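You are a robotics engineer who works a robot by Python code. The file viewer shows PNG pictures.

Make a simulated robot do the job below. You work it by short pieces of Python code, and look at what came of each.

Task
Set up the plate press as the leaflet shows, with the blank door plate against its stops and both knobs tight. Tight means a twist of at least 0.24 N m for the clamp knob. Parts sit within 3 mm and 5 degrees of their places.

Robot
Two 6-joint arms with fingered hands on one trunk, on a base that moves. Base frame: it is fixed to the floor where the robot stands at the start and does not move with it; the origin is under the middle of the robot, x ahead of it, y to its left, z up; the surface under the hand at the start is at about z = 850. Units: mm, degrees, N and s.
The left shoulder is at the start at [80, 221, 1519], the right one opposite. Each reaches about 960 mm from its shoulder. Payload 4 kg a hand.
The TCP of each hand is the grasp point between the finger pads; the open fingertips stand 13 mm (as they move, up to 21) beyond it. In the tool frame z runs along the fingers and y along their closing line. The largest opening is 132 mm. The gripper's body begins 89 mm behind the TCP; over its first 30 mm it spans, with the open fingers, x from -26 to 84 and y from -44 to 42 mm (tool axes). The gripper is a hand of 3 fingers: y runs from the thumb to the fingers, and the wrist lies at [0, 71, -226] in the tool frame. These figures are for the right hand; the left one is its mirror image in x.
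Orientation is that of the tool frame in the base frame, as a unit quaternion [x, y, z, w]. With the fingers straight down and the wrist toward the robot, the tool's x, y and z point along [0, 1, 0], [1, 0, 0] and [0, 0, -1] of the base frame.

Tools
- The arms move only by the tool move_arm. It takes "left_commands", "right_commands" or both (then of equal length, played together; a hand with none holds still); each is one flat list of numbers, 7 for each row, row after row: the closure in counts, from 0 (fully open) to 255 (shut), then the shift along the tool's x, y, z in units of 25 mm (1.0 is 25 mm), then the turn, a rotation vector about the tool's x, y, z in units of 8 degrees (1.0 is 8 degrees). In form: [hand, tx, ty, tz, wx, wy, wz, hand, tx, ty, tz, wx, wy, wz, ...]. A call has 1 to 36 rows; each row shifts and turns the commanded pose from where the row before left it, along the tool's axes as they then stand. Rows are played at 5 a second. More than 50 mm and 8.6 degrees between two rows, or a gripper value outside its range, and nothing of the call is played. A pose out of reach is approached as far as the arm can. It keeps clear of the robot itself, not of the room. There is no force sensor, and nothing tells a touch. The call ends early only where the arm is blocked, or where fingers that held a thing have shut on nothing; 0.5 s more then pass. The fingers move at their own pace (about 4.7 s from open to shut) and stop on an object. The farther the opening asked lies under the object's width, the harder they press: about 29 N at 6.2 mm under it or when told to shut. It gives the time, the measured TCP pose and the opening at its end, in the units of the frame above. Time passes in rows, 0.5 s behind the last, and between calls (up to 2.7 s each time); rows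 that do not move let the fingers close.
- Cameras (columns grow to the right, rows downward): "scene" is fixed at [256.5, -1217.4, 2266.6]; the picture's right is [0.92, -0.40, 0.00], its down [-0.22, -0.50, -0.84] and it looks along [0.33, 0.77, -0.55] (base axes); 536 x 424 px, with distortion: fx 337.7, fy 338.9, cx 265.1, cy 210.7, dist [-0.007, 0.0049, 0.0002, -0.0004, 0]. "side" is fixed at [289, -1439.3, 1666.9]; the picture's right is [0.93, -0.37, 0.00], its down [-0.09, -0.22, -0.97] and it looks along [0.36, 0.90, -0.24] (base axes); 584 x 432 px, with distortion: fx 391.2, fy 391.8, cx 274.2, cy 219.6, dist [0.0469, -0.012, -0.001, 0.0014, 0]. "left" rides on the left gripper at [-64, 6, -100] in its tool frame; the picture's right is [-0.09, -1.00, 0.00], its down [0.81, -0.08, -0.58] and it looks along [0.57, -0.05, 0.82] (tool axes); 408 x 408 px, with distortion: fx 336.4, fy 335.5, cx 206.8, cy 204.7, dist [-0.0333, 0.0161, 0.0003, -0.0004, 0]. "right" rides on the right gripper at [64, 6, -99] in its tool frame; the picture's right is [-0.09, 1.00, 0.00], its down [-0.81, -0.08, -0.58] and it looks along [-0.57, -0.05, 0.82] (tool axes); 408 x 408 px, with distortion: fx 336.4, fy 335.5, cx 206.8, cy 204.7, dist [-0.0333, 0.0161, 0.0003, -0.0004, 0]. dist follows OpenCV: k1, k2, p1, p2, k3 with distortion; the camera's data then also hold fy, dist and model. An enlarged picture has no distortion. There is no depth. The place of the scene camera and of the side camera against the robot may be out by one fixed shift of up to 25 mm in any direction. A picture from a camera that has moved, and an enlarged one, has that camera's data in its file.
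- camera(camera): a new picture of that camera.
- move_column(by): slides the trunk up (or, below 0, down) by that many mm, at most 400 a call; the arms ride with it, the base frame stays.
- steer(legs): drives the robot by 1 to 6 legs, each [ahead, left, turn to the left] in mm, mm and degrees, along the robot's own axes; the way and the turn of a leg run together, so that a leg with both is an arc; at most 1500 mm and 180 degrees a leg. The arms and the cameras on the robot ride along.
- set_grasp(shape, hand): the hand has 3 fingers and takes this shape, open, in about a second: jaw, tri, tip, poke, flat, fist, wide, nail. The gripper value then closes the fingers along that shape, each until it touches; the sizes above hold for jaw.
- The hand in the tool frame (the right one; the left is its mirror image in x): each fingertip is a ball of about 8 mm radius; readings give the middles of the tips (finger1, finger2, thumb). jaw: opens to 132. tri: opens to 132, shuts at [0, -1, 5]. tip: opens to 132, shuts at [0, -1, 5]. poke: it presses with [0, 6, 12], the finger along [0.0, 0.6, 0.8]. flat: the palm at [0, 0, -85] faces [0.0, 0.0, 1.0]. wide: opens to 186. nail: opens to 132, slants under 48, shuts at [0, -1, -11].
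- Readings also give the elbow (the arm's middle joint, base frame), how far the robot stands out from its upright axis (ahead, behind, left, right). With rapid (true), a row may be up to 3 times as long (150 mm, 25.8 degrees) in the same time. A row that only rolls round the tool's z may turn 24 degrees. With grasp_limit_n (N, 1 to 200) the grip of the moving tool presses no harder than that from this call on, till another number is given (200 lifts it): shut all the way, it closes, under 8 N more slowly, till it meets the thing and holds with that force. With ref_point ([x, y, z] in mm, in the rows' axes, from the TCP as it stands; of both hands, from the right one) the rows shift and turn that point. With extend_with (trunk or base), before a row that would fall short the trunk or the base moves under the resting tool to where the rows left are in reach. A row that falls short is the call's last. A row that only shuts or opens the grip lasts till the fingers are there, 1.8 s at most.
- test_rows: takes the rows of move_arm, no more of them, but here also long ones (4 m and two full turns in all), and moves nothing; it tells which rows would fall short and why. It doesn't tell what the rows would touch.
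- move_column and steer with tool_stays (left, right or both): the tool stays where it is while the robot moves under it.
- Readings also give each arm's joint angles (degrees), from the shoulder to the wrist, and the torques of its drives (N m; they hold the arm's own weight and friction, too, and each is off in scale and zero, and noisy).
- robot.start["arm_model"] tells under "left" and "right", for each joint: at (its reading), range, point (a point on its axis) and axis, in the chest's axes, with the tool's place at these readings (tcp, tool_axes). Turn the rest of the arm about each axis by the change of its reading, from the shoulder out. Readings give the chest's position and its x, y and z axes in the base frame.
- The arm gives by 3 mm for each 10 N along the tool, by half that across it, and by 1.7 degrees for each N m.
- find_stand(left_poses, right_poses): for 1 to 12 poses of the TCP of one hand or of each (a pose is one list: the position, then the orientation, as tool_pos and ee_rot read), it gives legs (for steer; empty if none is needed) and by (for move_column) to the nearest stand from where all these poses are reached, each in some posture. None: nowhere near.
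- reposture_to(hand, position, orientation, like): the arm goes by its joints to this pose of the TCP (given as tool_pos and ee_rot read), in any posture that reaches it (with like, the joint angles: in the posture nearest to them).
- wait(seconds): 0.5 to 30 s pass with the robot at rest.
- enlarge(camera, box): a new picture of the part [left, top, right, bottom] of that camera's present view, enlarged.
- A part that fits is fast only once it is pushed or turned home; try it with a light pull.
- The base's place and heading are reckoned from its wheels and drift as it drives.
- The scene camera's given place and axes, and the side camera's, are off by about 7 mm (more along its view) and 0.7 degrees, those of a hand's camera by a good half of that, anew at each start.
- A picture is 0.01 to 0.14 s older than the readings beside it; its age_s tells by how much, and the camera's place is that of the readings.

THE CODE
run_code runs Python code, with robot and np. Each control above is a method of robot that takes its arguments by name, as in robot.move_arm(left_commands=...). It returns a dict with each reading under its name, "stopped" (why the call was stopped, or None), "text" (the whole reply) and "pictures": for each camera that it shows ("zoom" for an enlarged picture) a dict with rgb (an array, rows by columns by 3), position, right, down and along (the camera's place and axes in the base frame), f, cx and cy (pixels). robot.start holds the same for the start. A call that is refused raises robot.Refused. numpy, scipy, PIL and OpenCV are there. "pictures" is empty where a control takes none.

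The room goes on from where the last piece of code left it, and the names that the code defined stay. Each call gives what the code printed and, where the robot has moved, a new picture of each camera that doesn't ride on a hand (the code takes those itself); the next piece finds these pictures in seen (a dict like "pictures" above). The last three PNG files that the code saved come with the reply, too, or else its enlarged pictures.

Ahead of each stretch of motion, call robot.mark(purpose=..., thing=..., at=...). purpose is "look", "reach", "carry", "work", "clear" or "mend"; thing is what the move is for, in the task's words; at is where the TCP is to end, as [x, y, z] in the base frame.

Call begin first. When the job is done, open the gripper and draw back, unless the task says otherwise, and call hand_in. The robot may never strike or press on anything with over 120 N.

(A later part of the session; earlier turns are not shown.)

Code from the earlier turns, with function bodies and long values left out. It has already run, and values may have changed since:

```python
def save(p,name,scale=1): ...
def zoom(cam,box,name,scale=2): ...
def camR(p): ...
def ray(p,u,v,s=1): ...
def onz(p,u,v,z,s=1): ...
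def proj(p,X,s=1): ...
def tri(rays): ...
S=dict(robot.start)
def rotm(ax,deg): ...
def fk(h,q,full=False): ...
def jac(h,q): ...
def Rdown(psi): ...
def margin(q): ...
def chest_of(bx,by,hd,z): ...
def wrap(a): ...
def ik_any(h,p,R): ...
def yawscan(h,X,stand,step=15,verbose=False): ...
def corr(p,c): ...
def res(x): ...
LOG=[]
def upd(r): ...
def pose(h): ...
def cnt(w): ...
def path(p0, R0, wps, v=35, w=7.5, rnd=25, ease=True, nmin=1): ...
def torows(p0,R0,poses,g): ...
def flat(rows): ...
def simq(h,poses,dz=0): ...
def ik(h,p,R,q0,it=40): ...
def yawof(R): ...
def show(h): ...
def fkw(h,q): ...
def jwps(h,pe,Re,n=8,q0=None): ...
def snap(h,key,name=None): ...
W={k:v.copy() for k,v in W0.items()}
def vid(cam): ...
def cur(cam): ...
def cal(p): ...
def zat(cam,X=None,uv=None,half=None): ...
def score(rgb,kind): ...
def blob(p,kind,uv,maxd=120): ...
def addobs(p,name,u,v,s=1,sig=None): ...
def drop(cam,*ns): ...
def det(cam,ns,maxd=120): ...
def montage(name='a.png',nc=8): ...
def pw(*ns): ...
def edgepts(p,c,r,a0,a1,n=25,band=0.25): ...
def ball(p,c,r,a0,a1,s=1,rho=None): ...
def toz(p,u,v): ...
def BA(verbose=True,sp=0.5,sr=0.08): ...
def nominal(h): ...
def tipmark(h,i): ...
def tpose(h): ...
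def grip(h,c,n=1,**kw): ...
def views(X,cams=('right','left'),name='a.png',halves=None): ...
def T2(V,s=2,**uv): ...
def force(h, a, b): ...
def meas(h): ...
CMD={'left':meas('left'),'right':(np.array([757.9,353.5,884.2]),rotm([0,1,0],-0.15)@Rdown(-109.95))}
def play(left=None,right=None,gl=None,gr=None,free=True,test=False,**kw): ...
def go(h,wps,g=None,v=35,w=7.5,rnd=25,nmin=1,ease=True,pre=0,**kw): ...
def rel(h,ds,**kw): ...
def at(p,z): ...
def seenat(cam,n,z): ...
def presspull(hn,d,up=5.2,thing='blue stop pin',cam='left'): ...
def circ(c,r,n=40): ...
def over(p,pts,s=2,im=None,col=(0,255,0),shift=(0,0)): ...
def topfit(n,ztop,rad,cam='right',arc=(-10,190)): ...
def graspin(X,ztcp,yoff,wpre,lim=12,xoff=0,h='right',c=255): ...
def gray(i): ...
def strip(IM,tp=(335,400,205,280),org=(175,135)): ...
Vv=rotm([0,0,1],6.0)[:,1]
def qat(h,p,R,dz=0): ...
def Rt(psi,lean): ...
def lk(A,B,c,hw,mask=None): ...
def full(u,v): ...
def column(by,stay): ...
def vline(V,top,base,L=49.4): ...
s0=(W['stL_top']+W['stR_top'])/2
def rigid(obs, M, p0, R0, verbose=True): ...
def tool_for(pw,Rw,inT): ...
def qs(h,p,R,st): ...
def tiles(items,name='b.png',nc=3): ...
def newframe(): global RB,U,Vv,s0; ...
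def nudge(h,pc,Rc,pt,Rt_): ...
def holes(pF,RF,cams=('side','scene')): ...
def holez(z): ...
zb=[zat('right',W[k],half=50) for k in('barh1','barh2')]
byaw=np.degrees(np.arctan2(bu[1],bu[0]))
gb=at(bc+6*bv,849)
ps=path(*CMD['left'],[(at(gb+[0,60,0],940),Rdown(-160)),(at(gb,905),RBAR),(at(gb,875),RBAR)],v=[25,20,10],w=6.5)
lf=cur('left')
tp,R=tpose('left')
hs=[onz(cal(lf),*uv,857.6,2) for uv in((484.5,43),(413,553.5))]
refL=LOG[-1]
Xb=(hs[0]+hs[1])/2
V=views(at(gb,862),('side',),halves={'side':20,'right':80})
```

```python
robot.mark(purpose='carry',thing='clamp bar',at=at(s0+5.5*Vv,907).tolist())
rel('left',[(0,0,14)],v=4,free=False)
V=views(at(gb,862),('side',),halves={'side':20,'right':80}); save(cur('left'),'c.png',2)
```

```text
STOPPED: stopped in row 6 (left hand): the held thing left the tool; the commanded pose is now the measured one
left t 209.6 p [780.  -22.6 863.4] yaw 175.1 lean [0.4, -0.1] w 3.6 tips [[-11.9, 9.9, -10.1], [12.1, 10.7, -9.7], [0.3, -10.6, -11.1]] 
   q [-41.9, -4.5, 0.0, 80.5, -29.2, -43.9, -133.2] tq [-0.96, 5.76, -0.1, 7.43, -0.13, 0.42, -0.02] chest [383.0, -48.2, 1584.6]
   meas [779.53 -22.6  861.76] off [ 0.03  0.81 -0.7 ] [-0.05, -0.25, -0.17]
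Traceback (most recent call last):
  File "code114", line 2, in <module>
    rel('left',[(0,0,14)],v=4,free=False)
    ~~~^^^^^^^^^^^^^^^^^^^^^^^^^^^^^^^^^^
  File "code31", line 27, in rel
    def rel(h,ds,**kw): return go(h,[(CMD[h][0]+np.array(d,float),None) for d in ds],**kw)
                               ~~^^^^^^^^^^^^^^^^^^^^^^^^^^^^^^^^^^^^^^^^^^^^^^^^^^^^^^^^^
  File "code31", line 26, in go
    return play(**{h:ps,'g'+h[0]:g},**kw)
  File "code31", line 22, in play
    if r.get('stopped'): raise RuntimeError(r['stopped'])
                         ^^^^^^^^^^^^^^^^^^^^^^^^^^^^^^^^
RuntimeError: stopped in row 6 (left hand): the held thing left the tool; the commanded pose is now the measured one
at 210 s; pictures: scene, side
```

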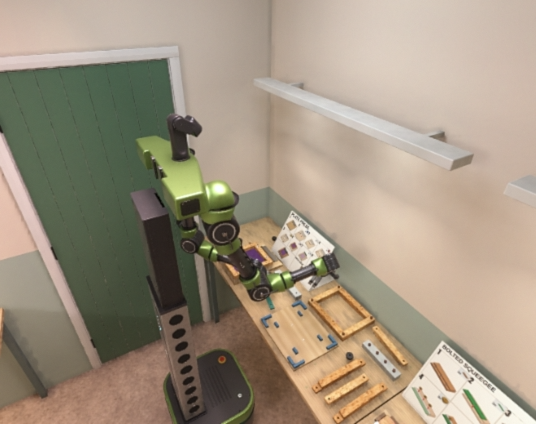

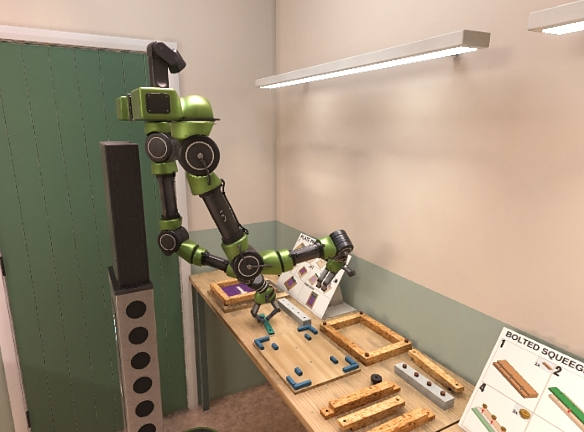

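```python
V=views(at(gb,862),('side',),halves={'side':20,'right':80}); save(cur('left'),'c.png',2)
for l in LOG:
    if l.get('right_shape') in('tri','jaw') and l.get('right_gripper_width',200)<70: print(l['time'],l['right_shape'],l['right_gripper_width'],l['right_fingertips'],l['right_tool_pos'])
```

```text
7.7 tri 49.9 [[12.2, 33.1, 4.8], [-11.9, 32.5, 5.5], [-0.2, -34.2, 3.6]] [501.1, -77.4, 1001.9]
10.8 tri 49.9 [[12.2, 33.1, 4.8], [-11.9, 32.5, 5.5], [-0.2, -34.2, 3.6]] [867.5, 185.2, 1001.0]
12.7 tri 28.0 [[11.6, 22.3, 4.5], [-12.1, 22.0, 4.7], [0.2, -23.1, 3.8]] [911.4, 102.2, 926.4]
14.5 tri 28.1 [[11.6, 22.3, 4.5], [-12.1, 22.0, 4.7], [0.3, -22.2, 4.8]] [914.6, 101.2, 894.8]
16.6 tri 11.0 [[12.6, 8.6, 4.0], [-12.8, 9.9, 4.9], [-0.1, -9.9, 1.9]] [913.9, 101.1, 892.8]
17.8 tri 8.1 [[12.6, 8.6, 4.0], [-12.3, 9.0, 4.3], [0.0, -9.0, 1.8]] [914.1, 99.9, 900.3]
21.3 tri 8.1 [[12.6, 8.6, 4.0], [-12.3, 9.0, 4.3], [0.0, -9.0, 1.8]] [756.7, 355.0, 911.1]
22.7 tri 8.1 [[12.6, 8.6, 4.0], [-12.3, 9.0, 4.3], [0.0, -9.0, 1.8]] [758.3, 352.4, 890.6]
24.3 tri 8.5 [[12.6, 8.6, 4.0], [-12.3, 9.0, 4.3], [0.0, -9.0, 1.8]] [757.7, 353.6, 880.7]
25.7 tri 5.7 [[11.8, 9.5, 4.2], [-12.4, 7.3, 4.2], [0.5, -6.9, 2.3]] [756.9, 353.6, 885.6]
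30.2 tri 22.4 [[11.9, 19.0, 4.6], [-11.9, 19.7, 5.2], [0.4, -20.2, 5.1]] [917.3, 56.2, 906.8]
32.7 tri 3.8 [[12.0, 10.4, 4.8], [-11.9, 7.2, 5.4], [0.3, -10.3, 3.6]] [918.7, 57.5, 894.1]
33.8 tri 3.8 [[12.0, 10.4, 4.8], [-11.9, 7.2, 5.4], [0.1, -8.8, 2.8]] [918.0, 56.7, 901.2]
37.1 tri 3.8 [[12.0, 10.4, 4.8], [-11.9, 7.2, 5.4], [0.1, -8.8, 2.8]] [794.6, 319.8, 902.8]
38.7 tri 3.8 [[12.0, 10.4, 4.8], [-11.9, 7.2, 5.4], [0.1, -8.8, 2.8]] [795.6, 322.4, 888.7]
40.0 tri 4.3 [[13.2, 8.7, 5.5], [-11.9, 7.2, 5.4], [0.1, -8.8, 2.8]] [796.2, 319.9, 882.2]
41.0 tri 4.1 [[12.0, 10.1, 4.1], [-11.9, 7.2, 5.4], [0.1, -8.8, 2.8]] [795.3, 320.0, 882.1]
45.6 tri 23.2 [[12.0, 18.5, 5.1], [-12.4, 18.9, 4.3], [-0.5, -21.0, 4.7]] [922.9, 15.0, 906.5]
48.2 tri 6.0 [[12.0, 8.2, 5.4], [-11.8, 9.8, 5.3], [0.2, -10.1, 2.9]] [924.3, 15.0, 893.2]
51.8 tri 5.8 [[11.8, 7.7, 4.6], [-11.8, 9.8, 5.3], [0.2, -10.1, 2.9]] [805.3, 241.7, 903.4]
53.4 tri 5.7 [[11.8, 7.7, 4.6], [-11.8, 9.8, 5.3], [0.2, -10.1, 2.9]] [804.2, 240.6, 887.8]
54.8 tri 6.1 [[11.8, 7.7, 4.6], [-11.8, 9.8, 5.3], [0.2, -10.1, 2.9]] [804.7, 240.7, 881.2]
55.8 tri 5.6 [[11.8, 7.7, 4.6], [-11.8, 9.8, 5.3], [0.2, -10.1, 2.9]] [805.0, 239.9, 882.6]
56.4 tri 6.8 [[11.8, 7.7, 4.6], [-12.1, 9.4, 3.5], [0.2, -10.1, 2.9]] [805.1, 239.7, 885.0]
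58.8 tri 6.8 [[12.0, 7.5, 3.9], [-11.6, 8.4, 3.4], [-0.1, -11.0, 3.0]] [804.7, 239.4, 885.3]
60.2 tri 5.5 [[11.9, 7.7, 3.8], [-11.5, 8.9, 4.6], [0.5, -9.9, 2.8]] [805.6, 240.8, 880.6]
61.9 tri 4.8 [[11.9, 7.7, 3.8], [-11.8, 9.1, 4.4], [0.5, -9.9, 2.8]] [804.6, 240.0, 884.7]
64.6 tri 14.5 [[12.3, 14.9, 4.6], [-11.3, 15.7, 5.6], [-0.4, -16.4, 3.5]] [798.1, 222.0, 893.6]
66.0 tri 16.0 [[12.3, 14.9, 4.6], [-11.3, 15.7, 5.6], [0.2, -15.0, 2.9]] [798.7, 222.0, 890.9]
67.7 tri 16.1 [[12.3, 14.9, 4.6], [-11.3, 15.7, 5.6], [0.0, -16.4, 3.4]] [805.8, 240.5, 882.1]
69.8 tri 5.9 [[11.8, 5.8, 3.2], [-11.9, 11.2, 4.3], [-0.2, -3.2, -0.1]] [805.9, 241.4, 885.7]
73.3 tri 14.5 [[11.6, 14.5, 5.6], [-11.8, 15.3, 5.5], [0.0, -14.3, 2.3]] [788.2, 303.2, 890.2]
76.1 tri 14.1 [[11.6, 14.5, 5.6], [-11.8, 15.3, 5.5], [0.0, -14.3, 2.3]] [750.8, 336.0, 890.6]
80.9 tri 69.5 [[12.1, 43.1, 6.1], [-11.9, 42.6, 4.9], [0.1, -44.2, 3.9]] [701.0, -1.5, 881.7]
83.5 tri 50.9 [[11.7, 33.0, 4.3], [-11.5, 32.7, 4.3], [-0.3, -34.2, 3.9]] [701.5, -2.4, 864.5]
88.0 tri 50.9 [[11.7, 33.0, 4.3], [-11.5, 32.7, 4.3], [-0.3, -33.5, 4.1]] [760.8, 268.7, 885.9]
89.6 tri 50.9 [[11.8, 32.2, 4.8], [-11.7, 31.4, 4.8], [-0.3, -33.5, 4.1]] [764.2, 272.8, 881.3]
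90.2 tri 50.9 [[11.8, 32.2, 4.8], [-11.7, 31.4, 4.8], [-0.3, -33.5, 4.1]] [764.2, 273.0, 881.0]
92.7 tri 66.1 [[12.0, 41.1, 5.1], [-11.8, 41.3, 4.7], [0.5, -41.8, 4.2]] [766.4, 272.8, 908.0]
97.5 tri 32.7 [[12.5, 25.5, 5.3], [-12.4, 24.8, 6.2], [0.6, -25.7, 3.9]] [927.2, -33.4, 914.3]
100.3 tri 13.0 [[11.6, 11.6, 5.6], [-11.8, 13.1, 5.0], [0.4, -14.1, 2.5]] [927.8, -32.8, 897.1]
105.4 tri 13.0 [[11.6, 11.6, 5.6], [-11.8, 13.1, 5.0], [0.4, -14.1, 2.5]] [646.0, 350.1, 908.4]
107.1 tri 13.0 [[11.6, 11.6, 5.6], [-11.8, 13.1, 5.0], [0.4, -14.1, 2.5]] [646.4, 346.6, 889.9]
108.6 tri 13.2 [[11.6, 10.0, 3.8], [-11.7, 11.5, 4.1], [0.4, -14.1, 2.5]] [646.5, 347.5, 882.3]
109.9 tri 13.1 [[11.6, 10.0, 3.8], [-11.7, 11.5, 4.1], [-0.3, -14.6, 3.3]] [646.2, 347.1, 884.0]
115.9 tri 29.7 [[12.4, 22.7, 4.8], [-12.4, 21.1, 5.8], [-0.2, -23.9, 4.1]] [932.5, -84.3, 914.2]
119.1 tri 12.8 [[11.7, 13.1, 4.1], [-12.0, 15.7, 5.2], [-0.3, -12.8, 2.8]] [933.3, -82.4, 896.1]
123.5 tri 11.5 [[11.8, 12.4, 4.5], [-12.0, 15.7, 5.2], [-0.3, -12.8, 2.8]] [664.2, 179.3, 908.5]
125.2 tri 11.3 [[11.8, 12.4, 4.5], [-12.1, 15.2, 5.5], [0.3, -12.6, 3.5]] [665.8, 178.5, 889.3]
126.6 tri 11.0 [[11.8, 12.4, 4.5], [-12.2, 14.9, 3.5], [0.3, -12.6, 3.5]] [666.6, 180.2, 882.2]
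127.7 tri 10.7 [[11.8, 12.4, 4.5], [-11.9, 15.0, 5.3], [0.3, -12.6, 3.5]] [665.6, 179.8, 882.9]
130.4 tri 29.2 [[11.8, 23.4, 6.3], [-11.7, 22.8, 4.6], [0.0, -24.0, 3.5]] [691.0, 159.6, 924.3]
at 210 s; pictures: a.png, c.png
```

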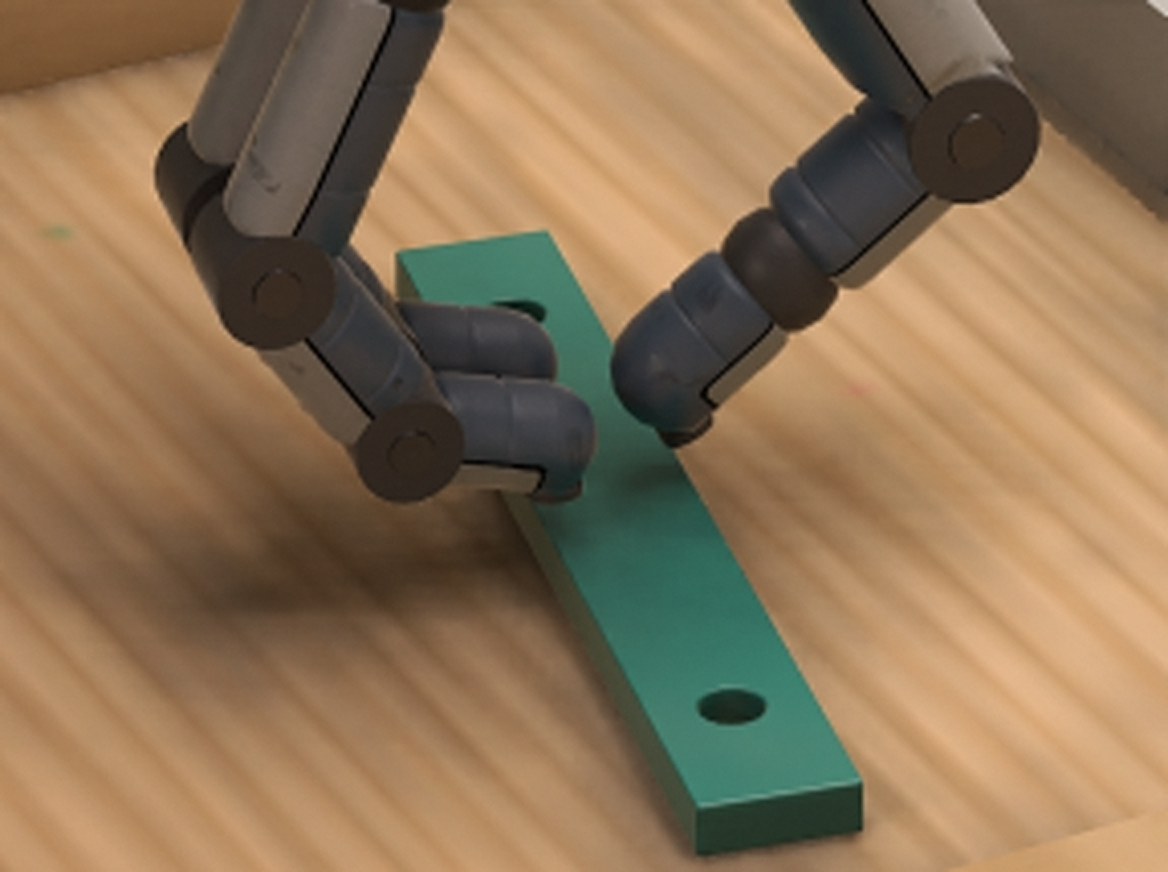

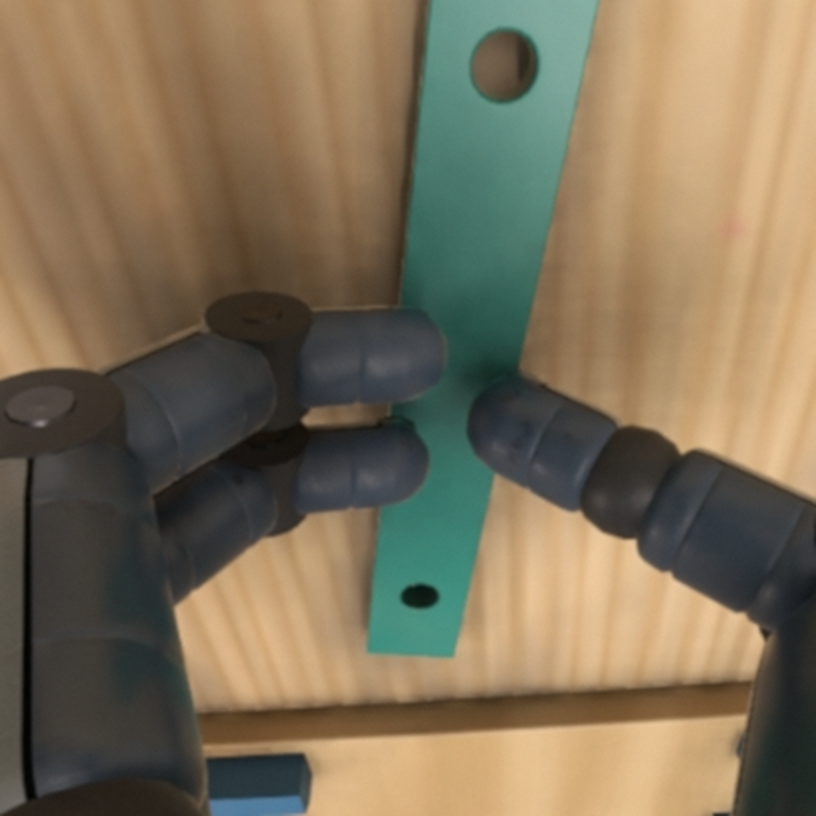

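```python
for l in LOG:
    if l.get('right_shape')=='nail' and l['time']<180: print(l['time'],l['right_gripper_width'],l['right_fingertips'],l['right_tool_pos'])
for l in LOG[-4:]: print({k:v for k,v in l.items() if not k.startswith('right')})
```

```text
90.9, 225.3, 915.8]
172.9 14.1 [[12.3, 14.9, -10.8], [-11.7, 13.6, -11.6], [0.2, -16.7, -11.7]] [892.1, 225.6, 906.4]
174.6 14.1 [[12.3, 14.9, -10.8], [-11.6, 14.3, -9.9], [0.2, -16.7, -11.7]] [890.3, 226.9, 873.0]
178.6 40.0 [[11.7, 27.5, -11.3], [-11.7, 28.3, -11.2], [-0.2, -28.6, -12.4]] [946.0, 74.2, 990.7]
{'stopped': None, 'text': 'time: 200.2\nleft_tool_pos: [776.1, 166.3, 944.9]\nleft_ee_rot: [0.999, -0.017, 0.0, -0.051]\nleft_gripper_width: 131.7\nleft_shape: nail\nleft_fingertips: [[-11.8, 73.0, 6.0], [12.1, 73.1, 5.9], [-0.4, -75.0, 4.3]]\nleft_joint angles: [-23.4, -4.4, 0.0, 93.3, -44.6, -100.5, -77.9]\nleft_joint torques: [-1.04, 5.92, -0.17, 7.19, -0.56, -0.21, -0.01]\nleft_elbow: [444.0, 178.3, 1205.6]\nright_tool_pos: [967.3, -185.9, 1053.6]\nright_ee_rot: [0.883, -0.429, -0.173, -0.082]\nright_gripper_width: 40.0\nright_shape: nail\nright_fingertips: [[11.7, 27.5, -11.3], [-11.7, 28.3, -11.2], [-0.2, -28.6, -12.4]]\nright_joint angles: [9.9, 15.7, 0.0, 85.5, 40.7, -82.4, 146.9]\nright_joint torques: [3.31, 21.3, 0.51, 9.3, 0.75, 0.02, 0.2]\nright_elbow: [619.6, -270.9, 1233.8]\ntrunk travel left (down, up): [-837.0, 3.0]\nrobot x, y, heading: [383.2, -46.2, 5.7]\nstands out: [654.0, 290.0, 315.0, 367.0]\nchest position: [383.9, -48.1, 1585.2]\nchest axes: [[0.9953, 0.0971, -0.0021], [-0.0971, 0.9953, 0.0003], [0.0022, -0.0001, 1.0]]', 'time': 200.2, 'left_tool_pos': [776.1, 166.3, 944.9], 'left_ee_rot': [0.999, -0.017, 0.0, -0.051], 'left_gripper_width': 131.7, 'left_shape': 'nail', 'left_fingertips':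 [[-11.8, 73.0, 6.0], [12.1, 73.1, 5.9], [-0.4, -75.0, 4.3]], 'left_joint angles': [-23.4, -4.4, 0.0, 93.3, -44.6, -100.5, -77.9], 'left_joint torques': [-1.04, 5.92, -0.17, 7.19, -0.56, -0.21, -0.01], 'left_elbow': [444.0, 178.3, 1205.6], 'trunk travel left (down, up)': [-837.0, 3.0], 'robot x, y, heading': [383.2, -46.2, 5.7], 'stands out': [654.0, 290.0, 315.0, 367.0], 'chest position': [383.9, -48.1, 1585.2], 'chest axes': [[0.9953, 0.0971, -0.0021], [-0.0971, 0.9953, 0.0003], [0.0022, -0.0001, 1.0]]}
{'stopped': None, 'text': "time: 204.7\nleft_tool_pos: [779.9, -24.3, 875.6]\nleft_ee_rot: [-0.676, 0.737, -0.002, 0.003]\nleft_gripper_width: 37.9\nleft_shape: nail\nleft_fingertips: [[-12.1, 26.5, -11.6], [11.9, 26.7, -11.3], [0.5, -28.6, -12.0]]\nleft_joint angles: [-42.0, -4.9, 0.0, 83.2, -28.2, -45.9, -134.5]\nleft_joint torques: [-0.29, 6.27, -0.55, 7.14, -0.32, 0.67, 0.08]\nleft_elbow: [441.8, 174.8, 1205.6]\nright_tool_pos: [967.2, -186.1, 1053.7]\nright_ee_rot: [0.883, -0.429, -0.173, -0.082]\nright_gripper_width: 40.0\nright_shape: nail\nright_fingertips: [[11.7, 27.5, -11.3], [-11.7, 28.3, -11.2], [-0.2, -28.6, -12.4]]\nright_joint angles: [9.9, 15.7, 0.0, 85.5, 40.7, -82.4, 146.9]\nright_joint torques: [2.68, 20.82, 1.14, 8.76, 0.81, 0.28, 0.29]\nright_elbow: [619.6, -270.9, 1233.8]\nleft joints allow a turn about the tool's z of: [20.0, -330.0]\ntrunk travel left (down, up): [-837.0, 3.0]\nrobot x, y, heading: [383.2, -46.2, 5.7]\nstands out: [654.0, 290.0, 321.0, 367.0]\nchest position: [383.7, -48.4, 1585.2]\nchest axes: [[0.9953, 0.0971, -0.002], [-0.0971, 0.9953, 0.0005], [0.002, -0.0003, 1.0]]", 'time': 204.7, 'left_tool_pos': [779.9, -24.3, 875.6], 'left_ee_rot': [-0.676, 0.737, -0.002, 0.003], 'left_gripper_width': 37.9, 'left_shape': 'nail', 'left_fingertips':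 [[-12.1, 26.5, -11.6], [11.9, 26.7, -11.3], [0.5, -28.6, -12.0]], 'left_joint angles': [-42.0, -4.9, 0.0, 83.2, -28.2, -45.9, -134.5], 'left_joint torques': [-0.29, 6.27, -0.55, 7.14, -0.32, 0.67, 0.08], 'left_elbow': [441.8, 174.8, 1205.6], "left joints allow a turn about the tool's z of": [20.0, -330.0], 'trunk travel left (down, up)': [-837.0, 3.0], 'robot x, y, heading': [383.2, -46.2, 5.7], 'stands out': [654.0, 290.0, 321.0, 367.0], 'chest position': [383.7, -48.4, 1585.2], 'chest axes': [[0.9953, 0.0971, -0.002], [-0.0971, 0.9953, 0.0005], [0.002, -0.0003, 1.0]]}
{'stopped': None, 'text': "time: 208.1\nleft_tool_pos: [779.8, -22.9, 851.7]\nleft_ee_rot: [-0.676, 0.737, -0.004, 0.003]\nleft_gripper_width: 19.3\nleft_shape: nail\nleft_fingertips: [[-12.2, 16.3, -11.2], [11.5, 17.1, -12.0], [0.5, -16.1, -14.3]]\nleft_joint angles: [-41.9, -3.6, 0.0, 77.5, -30.5, -41.9, -131.5]\nleft_joint torques: [-0.47, 5.07, -0.4, 6.07, -0.16, 0.5, 0.06]\nleft_elbow: [446.1, 173.6, 1207.7]\nright_tool_pos: [966.2, -186.3, 1054.1]\nright_ee_rot: [0.883, -0.429, -0.173, -0.083]\nright_gripper_width: 40.0\nright_shape: nail\nright_fingertips: [[11.7, 27.5, -11.3], [-11.7, 28.3, -11.2], [-0.2, -28.6, -12.4]]\nright_joint angles: [9.9, 15.8, 0.0, 85.5, 40.7, -82.3, 146.9]\nright_joint torques: [2.81, 21.88, 0.76, 8.53, 0.69, 0.27, 0.22]\nright_elbow: [619.6, -270.9, 1233.8]\nleft joints allow a turn about the tool's z of: [20.0, -330.0]\ntrunk travel left (down, up): [-837.0, 3.0]\nrobot x, y, heading: [383.2, -46.2, 5.7]\nstands out: [653.0, 290.0, 321.0, 367.0]\nchest position: [382.7, -48.2, 1583.5]\nchest axes: [[0.9953, 0.0972, -0.0014], [-0.0972, 0.9953, 0.0004], [0.0014, -0.0003, 1.0]]", 'time': 208.1, 'left_tool_pos': [779.8, -22.9, 851.7], 'left_ee_rot': [-0.676, 0.737, -0.004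, 0.003], 'left_gripper_width': 19.3, 'left_shape': 'nail', 'left_fingertips': [[-12.2, 16.3, -11.2], [11.5, 17.1, -12.0], [0.5, -16.1, -14.3]], 'left_joint angles': [-41.9, -3.6, 0.0, 77.5, -30.5, -41.9, -131.5], 'left_joint torques': [-0.47, 5.07, -0.4, 6.07, -0.16, 0.5, 0.06], 'left_elbow': [446.1, 173.6, 1207.7], "left joints allow a turn about the tool's z of": [20.0, -330.0], 'trunk travel left (down, up)': [-837.0, 3.0], 'robot x, y, heading': [383.2, -46.2, 5.7], 'stands out': [653.0, 290.0, 321.0, 367.0], 'chest position': [382.7, -48.2, 1583.5], 'chest axes': [[0.9953, 0.0972, -0.0014], [-0.0972, 0.9953, 0.0004], [0.0014, -0.0003, 1.0]]}
{'stopped': 'stopped in row 6 (left hand): the held thing left the tool; the commanded pose is now the measured one', 'text': "time: 209.6\nleft_tool_pos: [780.0, -22.6, 863.4]\nleft_ee_rot: [-0.676, 0.737, -0.003, 0.002]\nleft_gripper_width: 3.6\nleft_shape: nail\nleft_fingertips: [[-11.9, 9.9, -10.1], [12.1, 10.7, -9.7], [0.3, -10.6, -11.1]]\nleft_joint angles: [-41.9, -4.5, 0.0, 80.5, -29.2, -43.9, -133.2]\nleft_joint torques: [-0.96, 5.76, -0.1, 7.43, -0.13, 0.42, -0.02]\nleft_elbow: [446.5, 176.3, 1209.6]\nright_tool_pos: [965.2, -185.9, 1053.2]\nright_ee_rot: [0.883, -0.429, -0.173, -0.082]\nright_gripper_width: 40.0\nright_shape: nail\nright_fingertips: [[11.7, 27.5, -11.3], [-11.7, 28.3, -11.2], [-0.2, -28.6, -12.4]]\nright_joint angles: [9.9, 15.7, 0.0, 85.5, 40.7, -82.4, 146.9]\nright_joint torques: [2.84, 22.16, 0.77, 8.35, 0.69, 0.15, 0.28]\nright_elbow: [619.6, -270.9, 1233.8]\nleft joints allow a turn about the tool's z of: [20.0, -330.0]\ntrunk travel left (down, up): [-837.0, 3.0]\nrobot x, y, heading: [383.3, -46.2, 5.7]\nstands out: [654.0, 290.0, 321.0, 367.0]\nchest position: [383.0, -48.2, 1584.6]\nchest axes: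 [[0.9953, 0.0971, -0.002], [-0.0971, 0.9953, 0.0005], [0.0021, -0.0003, 1.0]]\nstopped in row 6 (left hand): the held thing left the tool; the commanded pose is now the measured one", 'time': 209.6, 'left_tool_pos': [780.0, -22.6, 863.4], 'left_ee_rot': [-0.676, 0.737, -0.003, 0.002], 'left_gripper_width': 3.6, 'left_shape': 'nail', 'left_fingertips': [[-11.9, 9.9, -10.1], [12.1, 10.7, -9.7], [0.3, -10.6, -11.1]], 'left_joint angles': [-41.9, -4.5, 0.0, 80.5, -29.2, -43.9, -133.2], 'left_joint torques': [-0.96, 5.76, -0.1, 7.43, -0.13, 0.42, -0.02], 'left_elbow': [446.5, 176.3, 1209.6], "left joints allow a turn about the tool's z of": [20.0, -330.0], 'trunk travel left (down, up)': [-837.0, 3.0], 'robot x, y, heading': [383.3, -46.2, 5.7], 'stands out': [654.0, 290.0, 321.0, 367.0], 'chest position': [383.0, -48.2, 1584.6], 'chest axes': [[0.9953, 0.0971, -0.002], [-0.0971, 0.9953, 0.0005], [0.0021, -0.0003, 1.0]], 'stopped in row 6 (left hand)': 'the held thing left the tool; the commanded pose is now the measured one'}
at 210 s; pictures: none, as the robot has not moved
```

```python
for l in LOG:
    if l.get('right_shape')=='nail' and l['time']<180: print(l['time'],l['right_gripper_width'],l['right_fingertips'],l['right_tool_pos'],l['chest position'][2])
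V=views(at(gb,866),('side','right'),halves={'side':10,'right':34})
```

```text
131.3 130.7 [[11.7, 74.4, 5.9], [-12.2, 71.7, 5.9], [0.5, -72.8, 4.1]] [691.2, 159.6, 924.5] 1584.6
135.0 33.4 [[12.3, 25.4, -11.1], [-12.1, 25.4, -11.2], [0.2, -26.2, -11.2]] [862.5, 36.7, 911.1] 1584.4
136.8 31.0 [[13.1, 24.6, -10.2], [-11.7, 22.5, -11.7], [-0.2, -25.1, -12.5]] [862.1, 41.1, 850.4] 1584.4
138.2 14.0 [[12.1, 14.8, -11.0], [-12.2, 14.6, -10.4], [0.1, -14.9, -13.0]] [861.0, 41.1, 849.2] 1584.4
139.3 12.5 [[11.8, 14.8, -10.4], [-12.2, 14.6, -10.4], [-0.5, -14.8, -12.1]] [860.4, 41.4, 858.0] 1584.4
144.4 12.5 [[11.8, 14.8, -10.4], [-12.2, 14.6, -10.4], [-0.5, -14.8, -12.1]] [878.3, 346.2, 932.2] 1583.4
146.1 12.2 [[11.8, 14.8, -10.4], [-12.2, 14.6, -10.4], [-0.5, -14.8, -12.1]] [879.5, 346.8, 914.4] 1583.4
147.9 12.2 [[11.8, 14.8, -10.4], [-12.2, 14.6, -10.4], [-0.5, -14.8, -12.1]] [877.4, 346.1, 872.8] 1583.4
155.4 31.8 [[11.7, 23.0, -11.5], [-12.1, 24.3, -10.7], [0.1, -24.1, -12.4]] [758.9, -509.7, 1015.5] 1584.7
156.7 31.8 [[11.7, 23.0, -11.5], [-12.1, 24.3, -10.7], [0.1, -24.1, -12.4]] [758.4, -509.9, 969.4] 1538.9
157.6 31.8 [[11.7, 23.0, -11.5], [-12.1, 24.3, -10.7], [0.1, -24.1, -12.4]] [757.9, -508.9, 953.1] 1520.5
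159.5 31.8 [[11.7, 23.0, -11.5], [-12.1, 24.3, -10.7], [0.1, -24.1, -12.4]] [753.1, -508.5, 868.4] 1520.7
162.3 14.5 [[12.9, 13.8, -11.9], [-11.9, 14.6, -11.4], [-0.9, -15.6, -12.5]] [755.8, -509.8, 848.1] 1520.7
163.4 14.4 [[12.9, 13.8, -11.9], [-11.7, 14.6, -10.4], [-0.9, -15.6, -12.5]] [756.2, -509.3, 857.8] 1520.7
170.1 14.2 [[11.8, 13.8, -11.0], [-11.7, 13.6, -11.6], [0.0, -16.8, -11.1]] [895.5, 227.4, 929.9] 1521.1
171.6 14.1 [[12.3, 14.9, -10.8], [-11.7, 13.6, -11.6], [0.2, -16.7, -11.7]] [890.9, 225.3, 915.8] 1521.1
172.9 14.1 [[12.3, 14.9, -10.8], [-11.7, 13.6, -11.6], [0.2, -16.7, -11.7]] [892.1, 225.6, 906.4] 1521.1
174.6 14.1 [[12.3, 14.9, -10.8], [-11.6, 14.3, -9.9], [0.2, -16.7, -11.7]] [890.3, 226.9, 873.0] 1521.1
178.6 40.0 [[11.7, 27.5, -11.3], [-11.7, 28.3, -11.2], [-0.2, -28.6, -12.4]] [946.0, 74.2, 990.7] 1522.1
at 210 s; pictures: a.png, b.png
```

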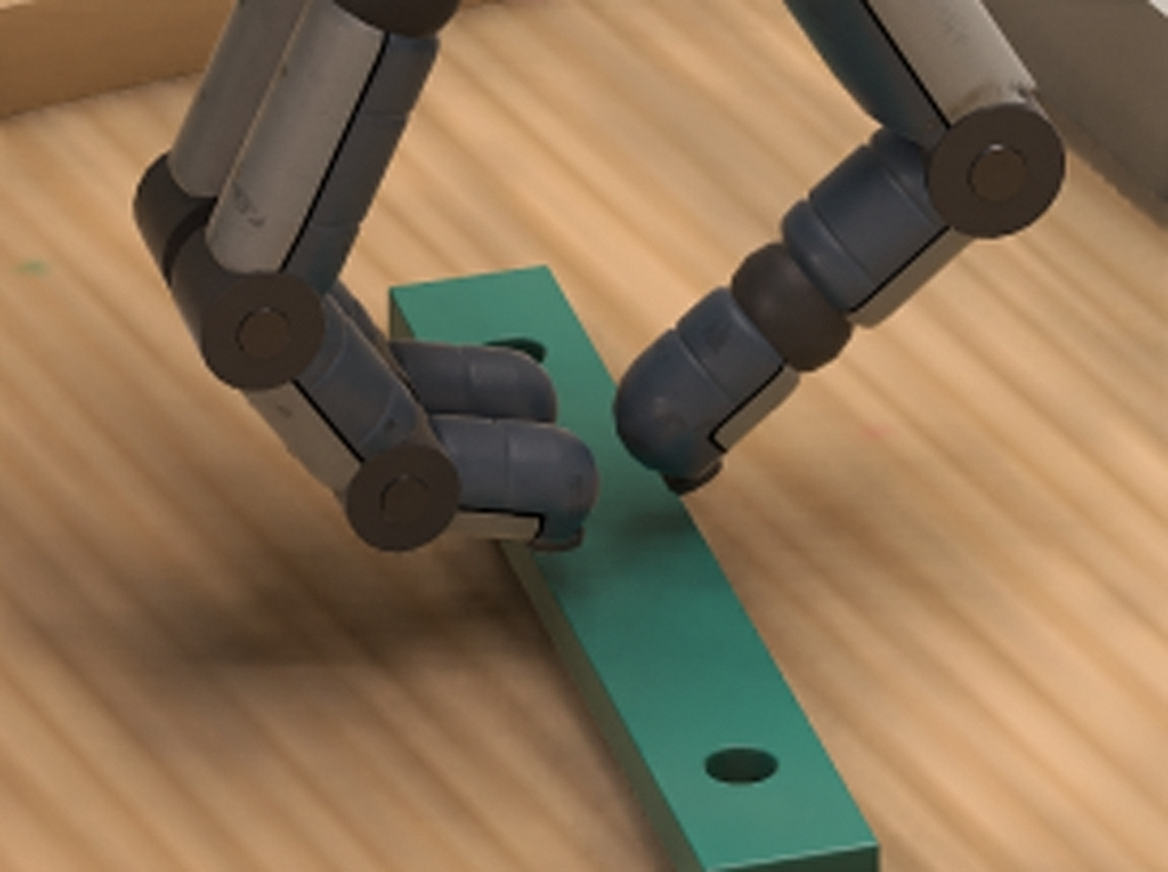

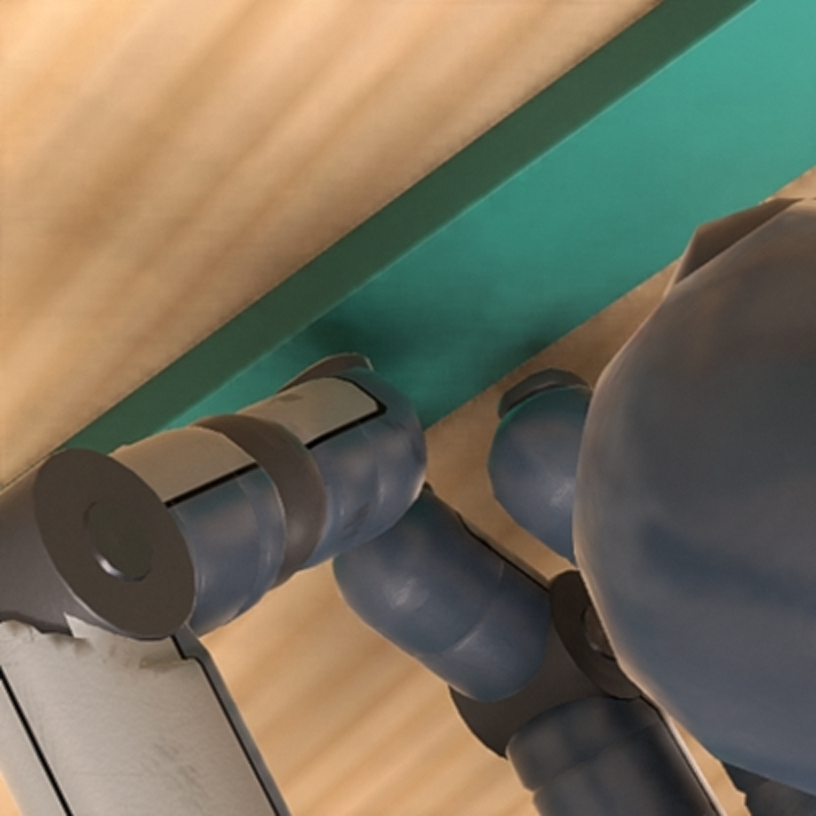

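```python
tp,R=meas('left')
for uv,i in((dict(side=(670,412),right=(352,443)),2),(dict(side=(543,478),right=(567,462)),1),(dict(side=(501,398),right=(408,556)),0)):
    X,e=T2(V,**uv); print(X,e,X-(tp+R@S['left_fingertips'][i]))
print(tp,T2({'side':V['side'],'right':zb[1]},side=(741,765),right=(413,425)))
```

```text
[789.91 -25.4  874.25] [0.05 0.05] [-0.09 -1.59  1.31]
[767.91 -34.33 873.5 ] [0.37 0.37] [ 0.14 -0.6   2.12]
[770.22 -11.33 873.2 ] [0.19 0.19] [-0.41 -1.45  1.4 ]
[779.53 -22.6  861.76] (array([775.13, -90.65, 858.67]), array([0.93, 0.93]))
at 210 s; pictures: none, as the robot has not moved
```

```python
robot.mark(purpose='mend',thing='clamp bar',at=at(gb,847).tolist())
p,R=CMD['left']; Rg=Rt(byaw-180,1.0)
pg=at(p+[0.3,0,0],845.8)
ps=[(p,R)]+path(p,R,[(pg,Rg)],v=4,w=1)
play(left=ps,gl=cnt(35),free=False,grasp_limit_n=5)
print(force('left',refL,LOG[-1]))
V=views(at(gb,860),('side','right'),halves={'side':10,'right':34})
```

```text
left t 211.8 p [780.9 -22.7 848.2] yaw 175.1 lean [-0.65, -0.13] w 34.2 tips [[-12.0, 24.9, -10.5], [11.5, 24.5, -10.6], [-0.2, -26.0, -11.9]] 
   q [-41.3, -3.0, 0.0, 76.7, -29.0, -42.1, -132.8] tq [-1.87, 4.63, -0.54, 5.11, 0.06, 0.16, 0.09] chest [382.6, -48.1, 1584.7]
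   meas [781.48 -22.75 847.8 ] off [ 1.65 -0.15  2.  ] [-0.15, -0.39, -0.17]
[ 3.03 -0.03  1.53]
at 212 s; pictures: scene, side, a.png, b.png
```

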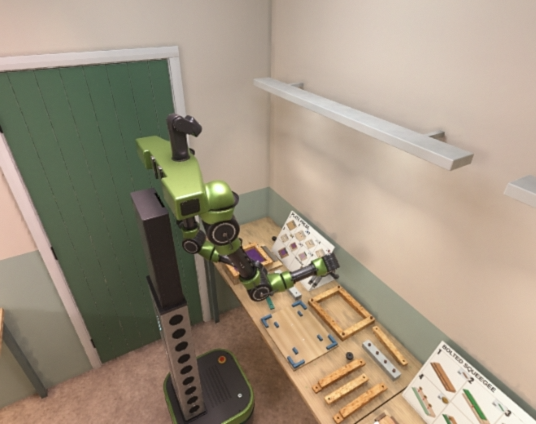

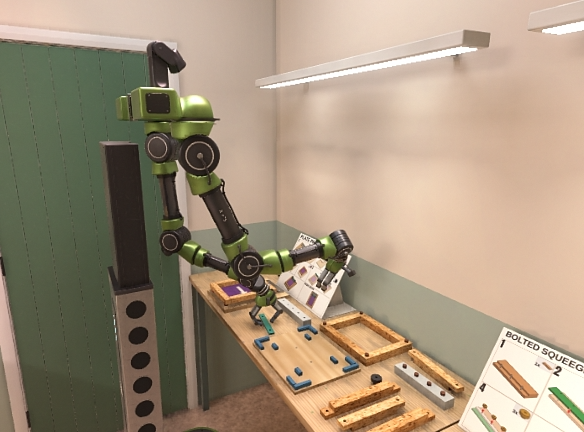

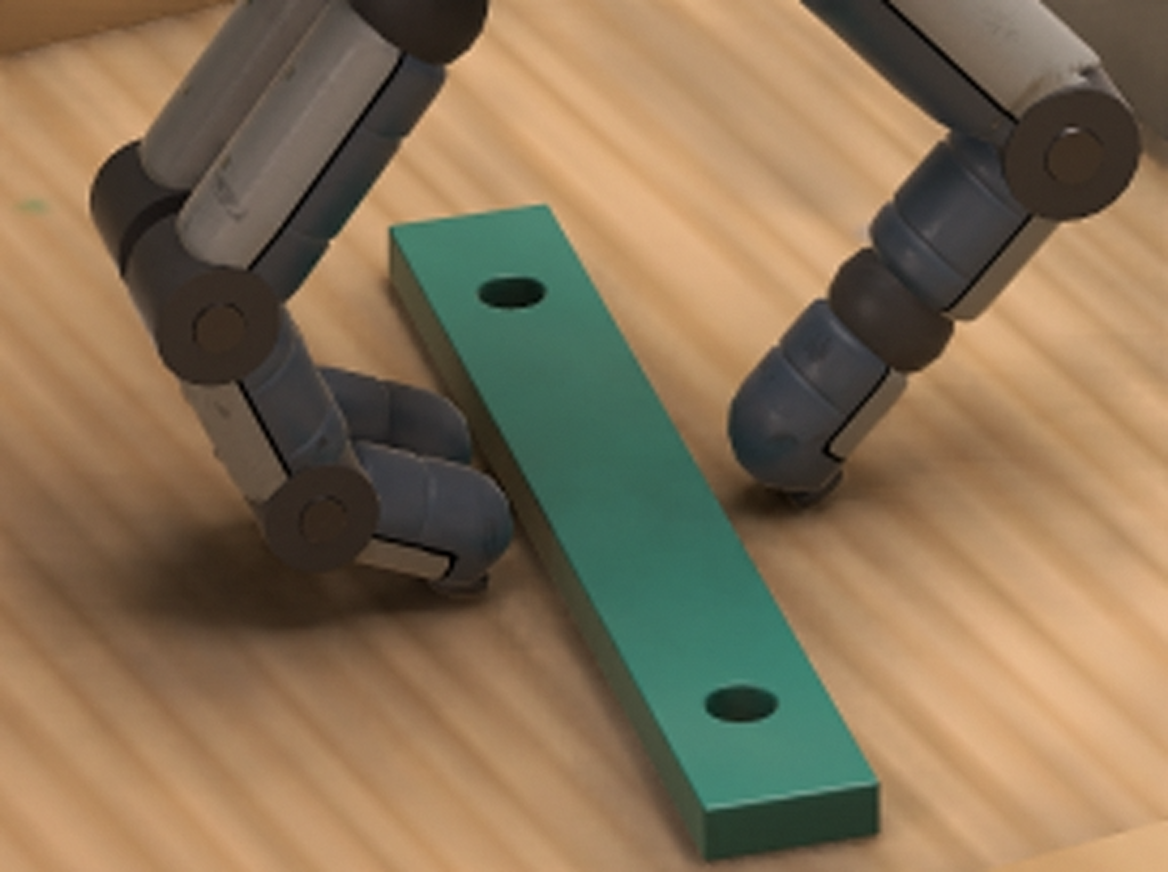

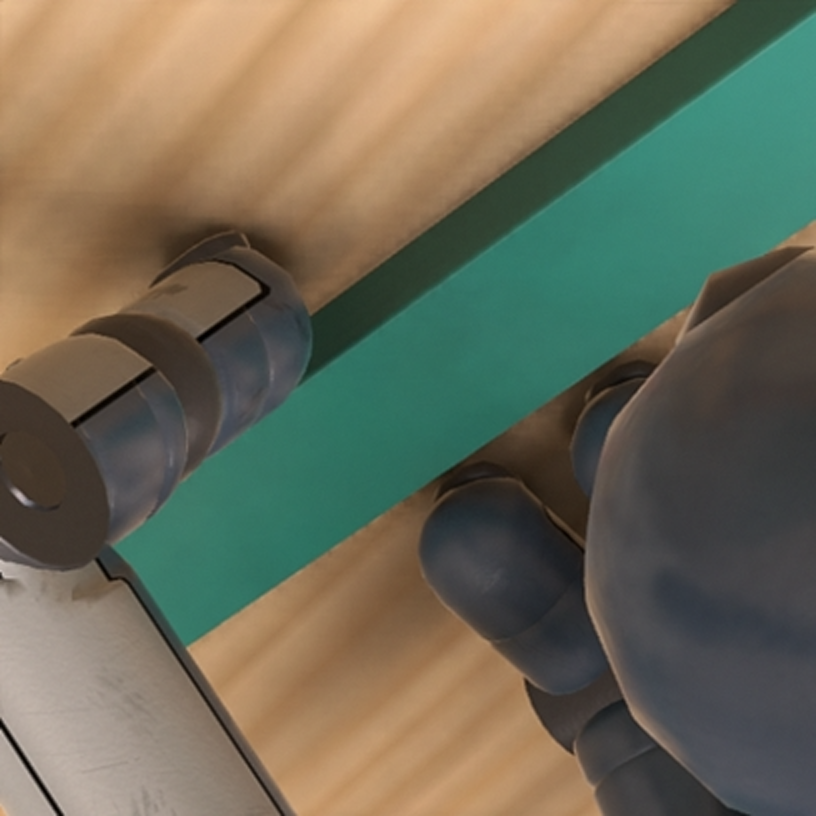

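```python
print(T2(V,side=(783,432),right=(236,323)),T2(V,side=(417,441),right=(492,548)))
p,R=CMD['left']; p=p+[-0.5,0,-0.8]
play(left=[(p,R),(p,R)],gl=255,free=False,grasp_limit_n=5)
print(force('left',refL,LOG[-1]))
V=views(at(gb,860),('side','right'),halves={'side':10,'right':34}); save(cur('left'),'c.png',2)
```

```text
(array([805.89, -26.63, 859.49]), array([0.14, 0.14])) (array([757.46, -11.27, 860.43]), array([0.42, 0.42]))
left t 212.9 p [780.  -24.4 847. ] yaw 175.1 lean [-0.58, -0.22] w 21.0 tips [[-11.5, 17.2, -11.1], [11.6, 16.6, -11.6], [-0.2, -20.0, -13.7]] 
   q [-41.5, -3.0, 0.0, 76.7, -29.2, -42.1, -132.5] tq [-1.31, 5.01, -0.71, 4.83, 0.16, -0.26, -0.01] chest [383.1, -48.3, 1584.5]
   meas [780.74 -24.   847.43] off [ 1.41 -1.41  2.43] [-0.22, -0.42, -0.18]
[ 5.33 -1.11 -0.65]
at 213 s; pictures: scene, side, a.png, b.png, c.png
```

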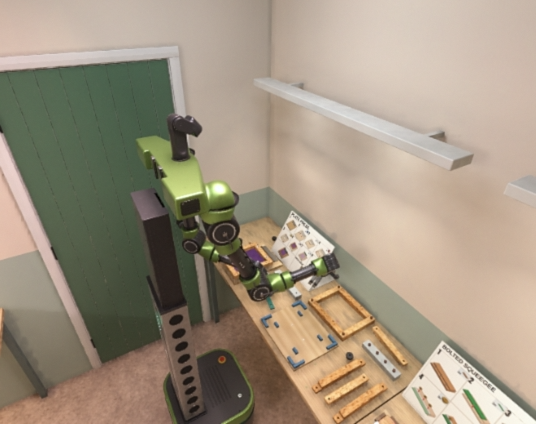

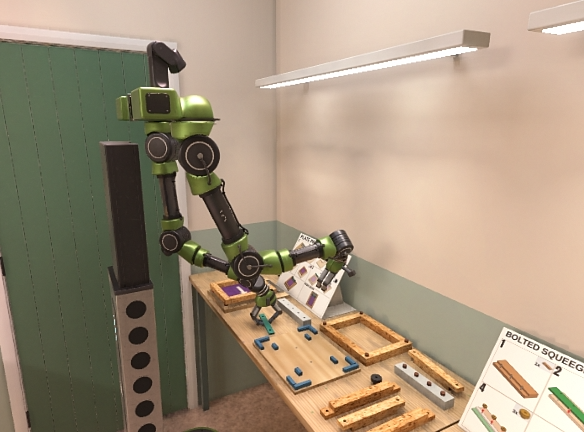

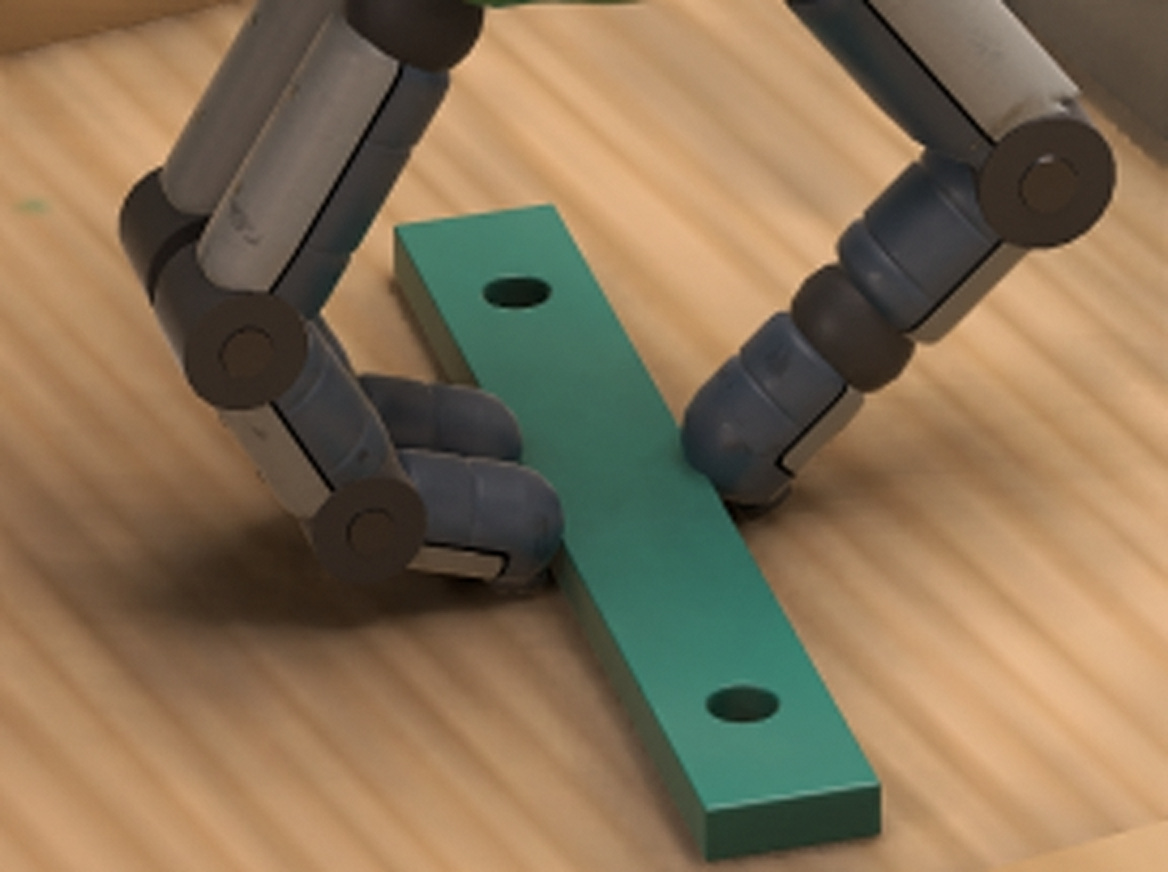

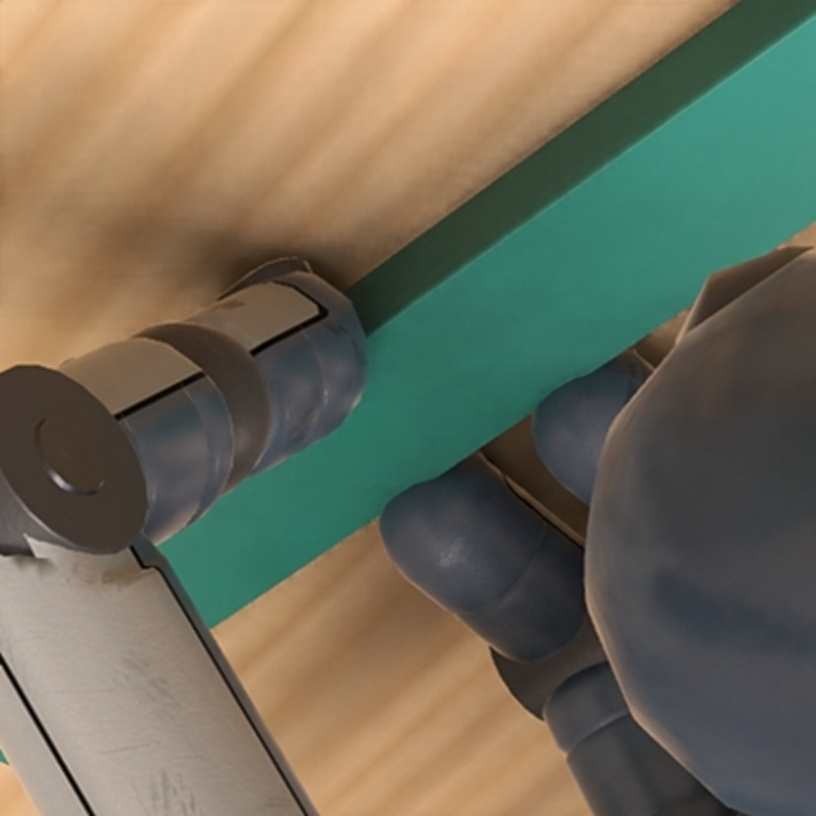

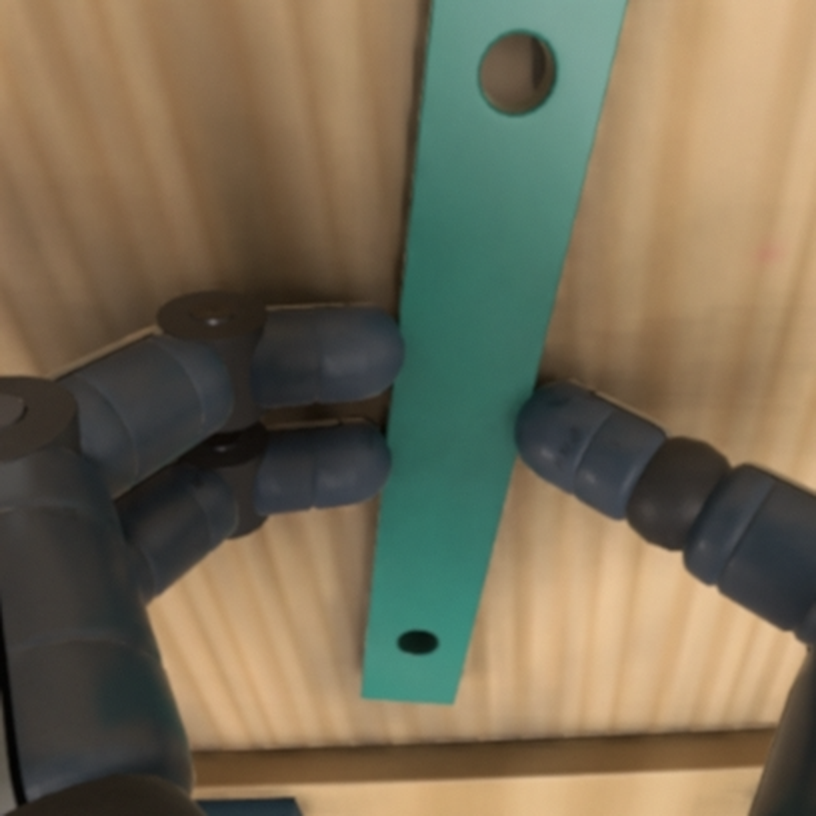

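```python
robot.mark(purpose='carry',thing='clamp bar',at=at(s0+5.5*Vv,903).tolist())
rel('left',[(0,0,16)],v=5,free=False)
V=views(at(gb,870),('side','right'),halves={'side':12,'right':34}); save(cur('left'),'c.png',2)
```

```text
STOPPED: stopped in row 6 (left hand): the held thing left the tool; the commanded pose is now the measured one
left t 214.5 p [780.  -22.5 861.9] yaw 175.1 lean [-0.73, -0.05] w 6.2 tips [[-12.0, 10.0, -11.1], [11.7, 10.8, -10.9], [-0.2, -12.5, -12.3]] 
   q [-41.4, -3.9, 0.0, 80.0, -27.7, -44.4, -134.5] tq [-1.34, 6.02, -0.64, 7.46, -0.26, 0.49, 0.04] chest [383.0, -48.2, 1584.6]
   meas [779.89 -22.63 860.21] off [ 0.56 -0.03 -0.79] [-0.11, -0.22, -0.21]
Traceback (most recent call last):
  File "code121", line 2, in <module>
    rel('left',[(0,0,16)],v=5,free=False)
    ~~~^^^^^^^^^^^^^^^^^^^^^^^^^^^^^^^^^^
  File "code31", line 27, in rel
    def rel(h,ds,**kw): return go(h,[(CMD[h][0]+np.array(d,float),None) for d in ds],**kw)
                               ~~^^^^^^^^^^^^^^^^^^^^^^^^^^^^^^^^^^^^^^^^^^^^^^^^^^^^^^^^^
  File "code31", line 26, in go
    return play(**{h:ps,'g'+h[0]:g},**kw)
  File "code31", line 22, in play
    if r.get('stopped'): raise RuntimeError(r['stopped'])
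                         ^^^^^^^^^^^^^^^^^^^^^^^^^^^^^^^^
RuntimeError: stopped in row 6 (left hand): the held thing left the tool; the commanded pose is now the measured one
at 215 s; pictures: scene, side
```

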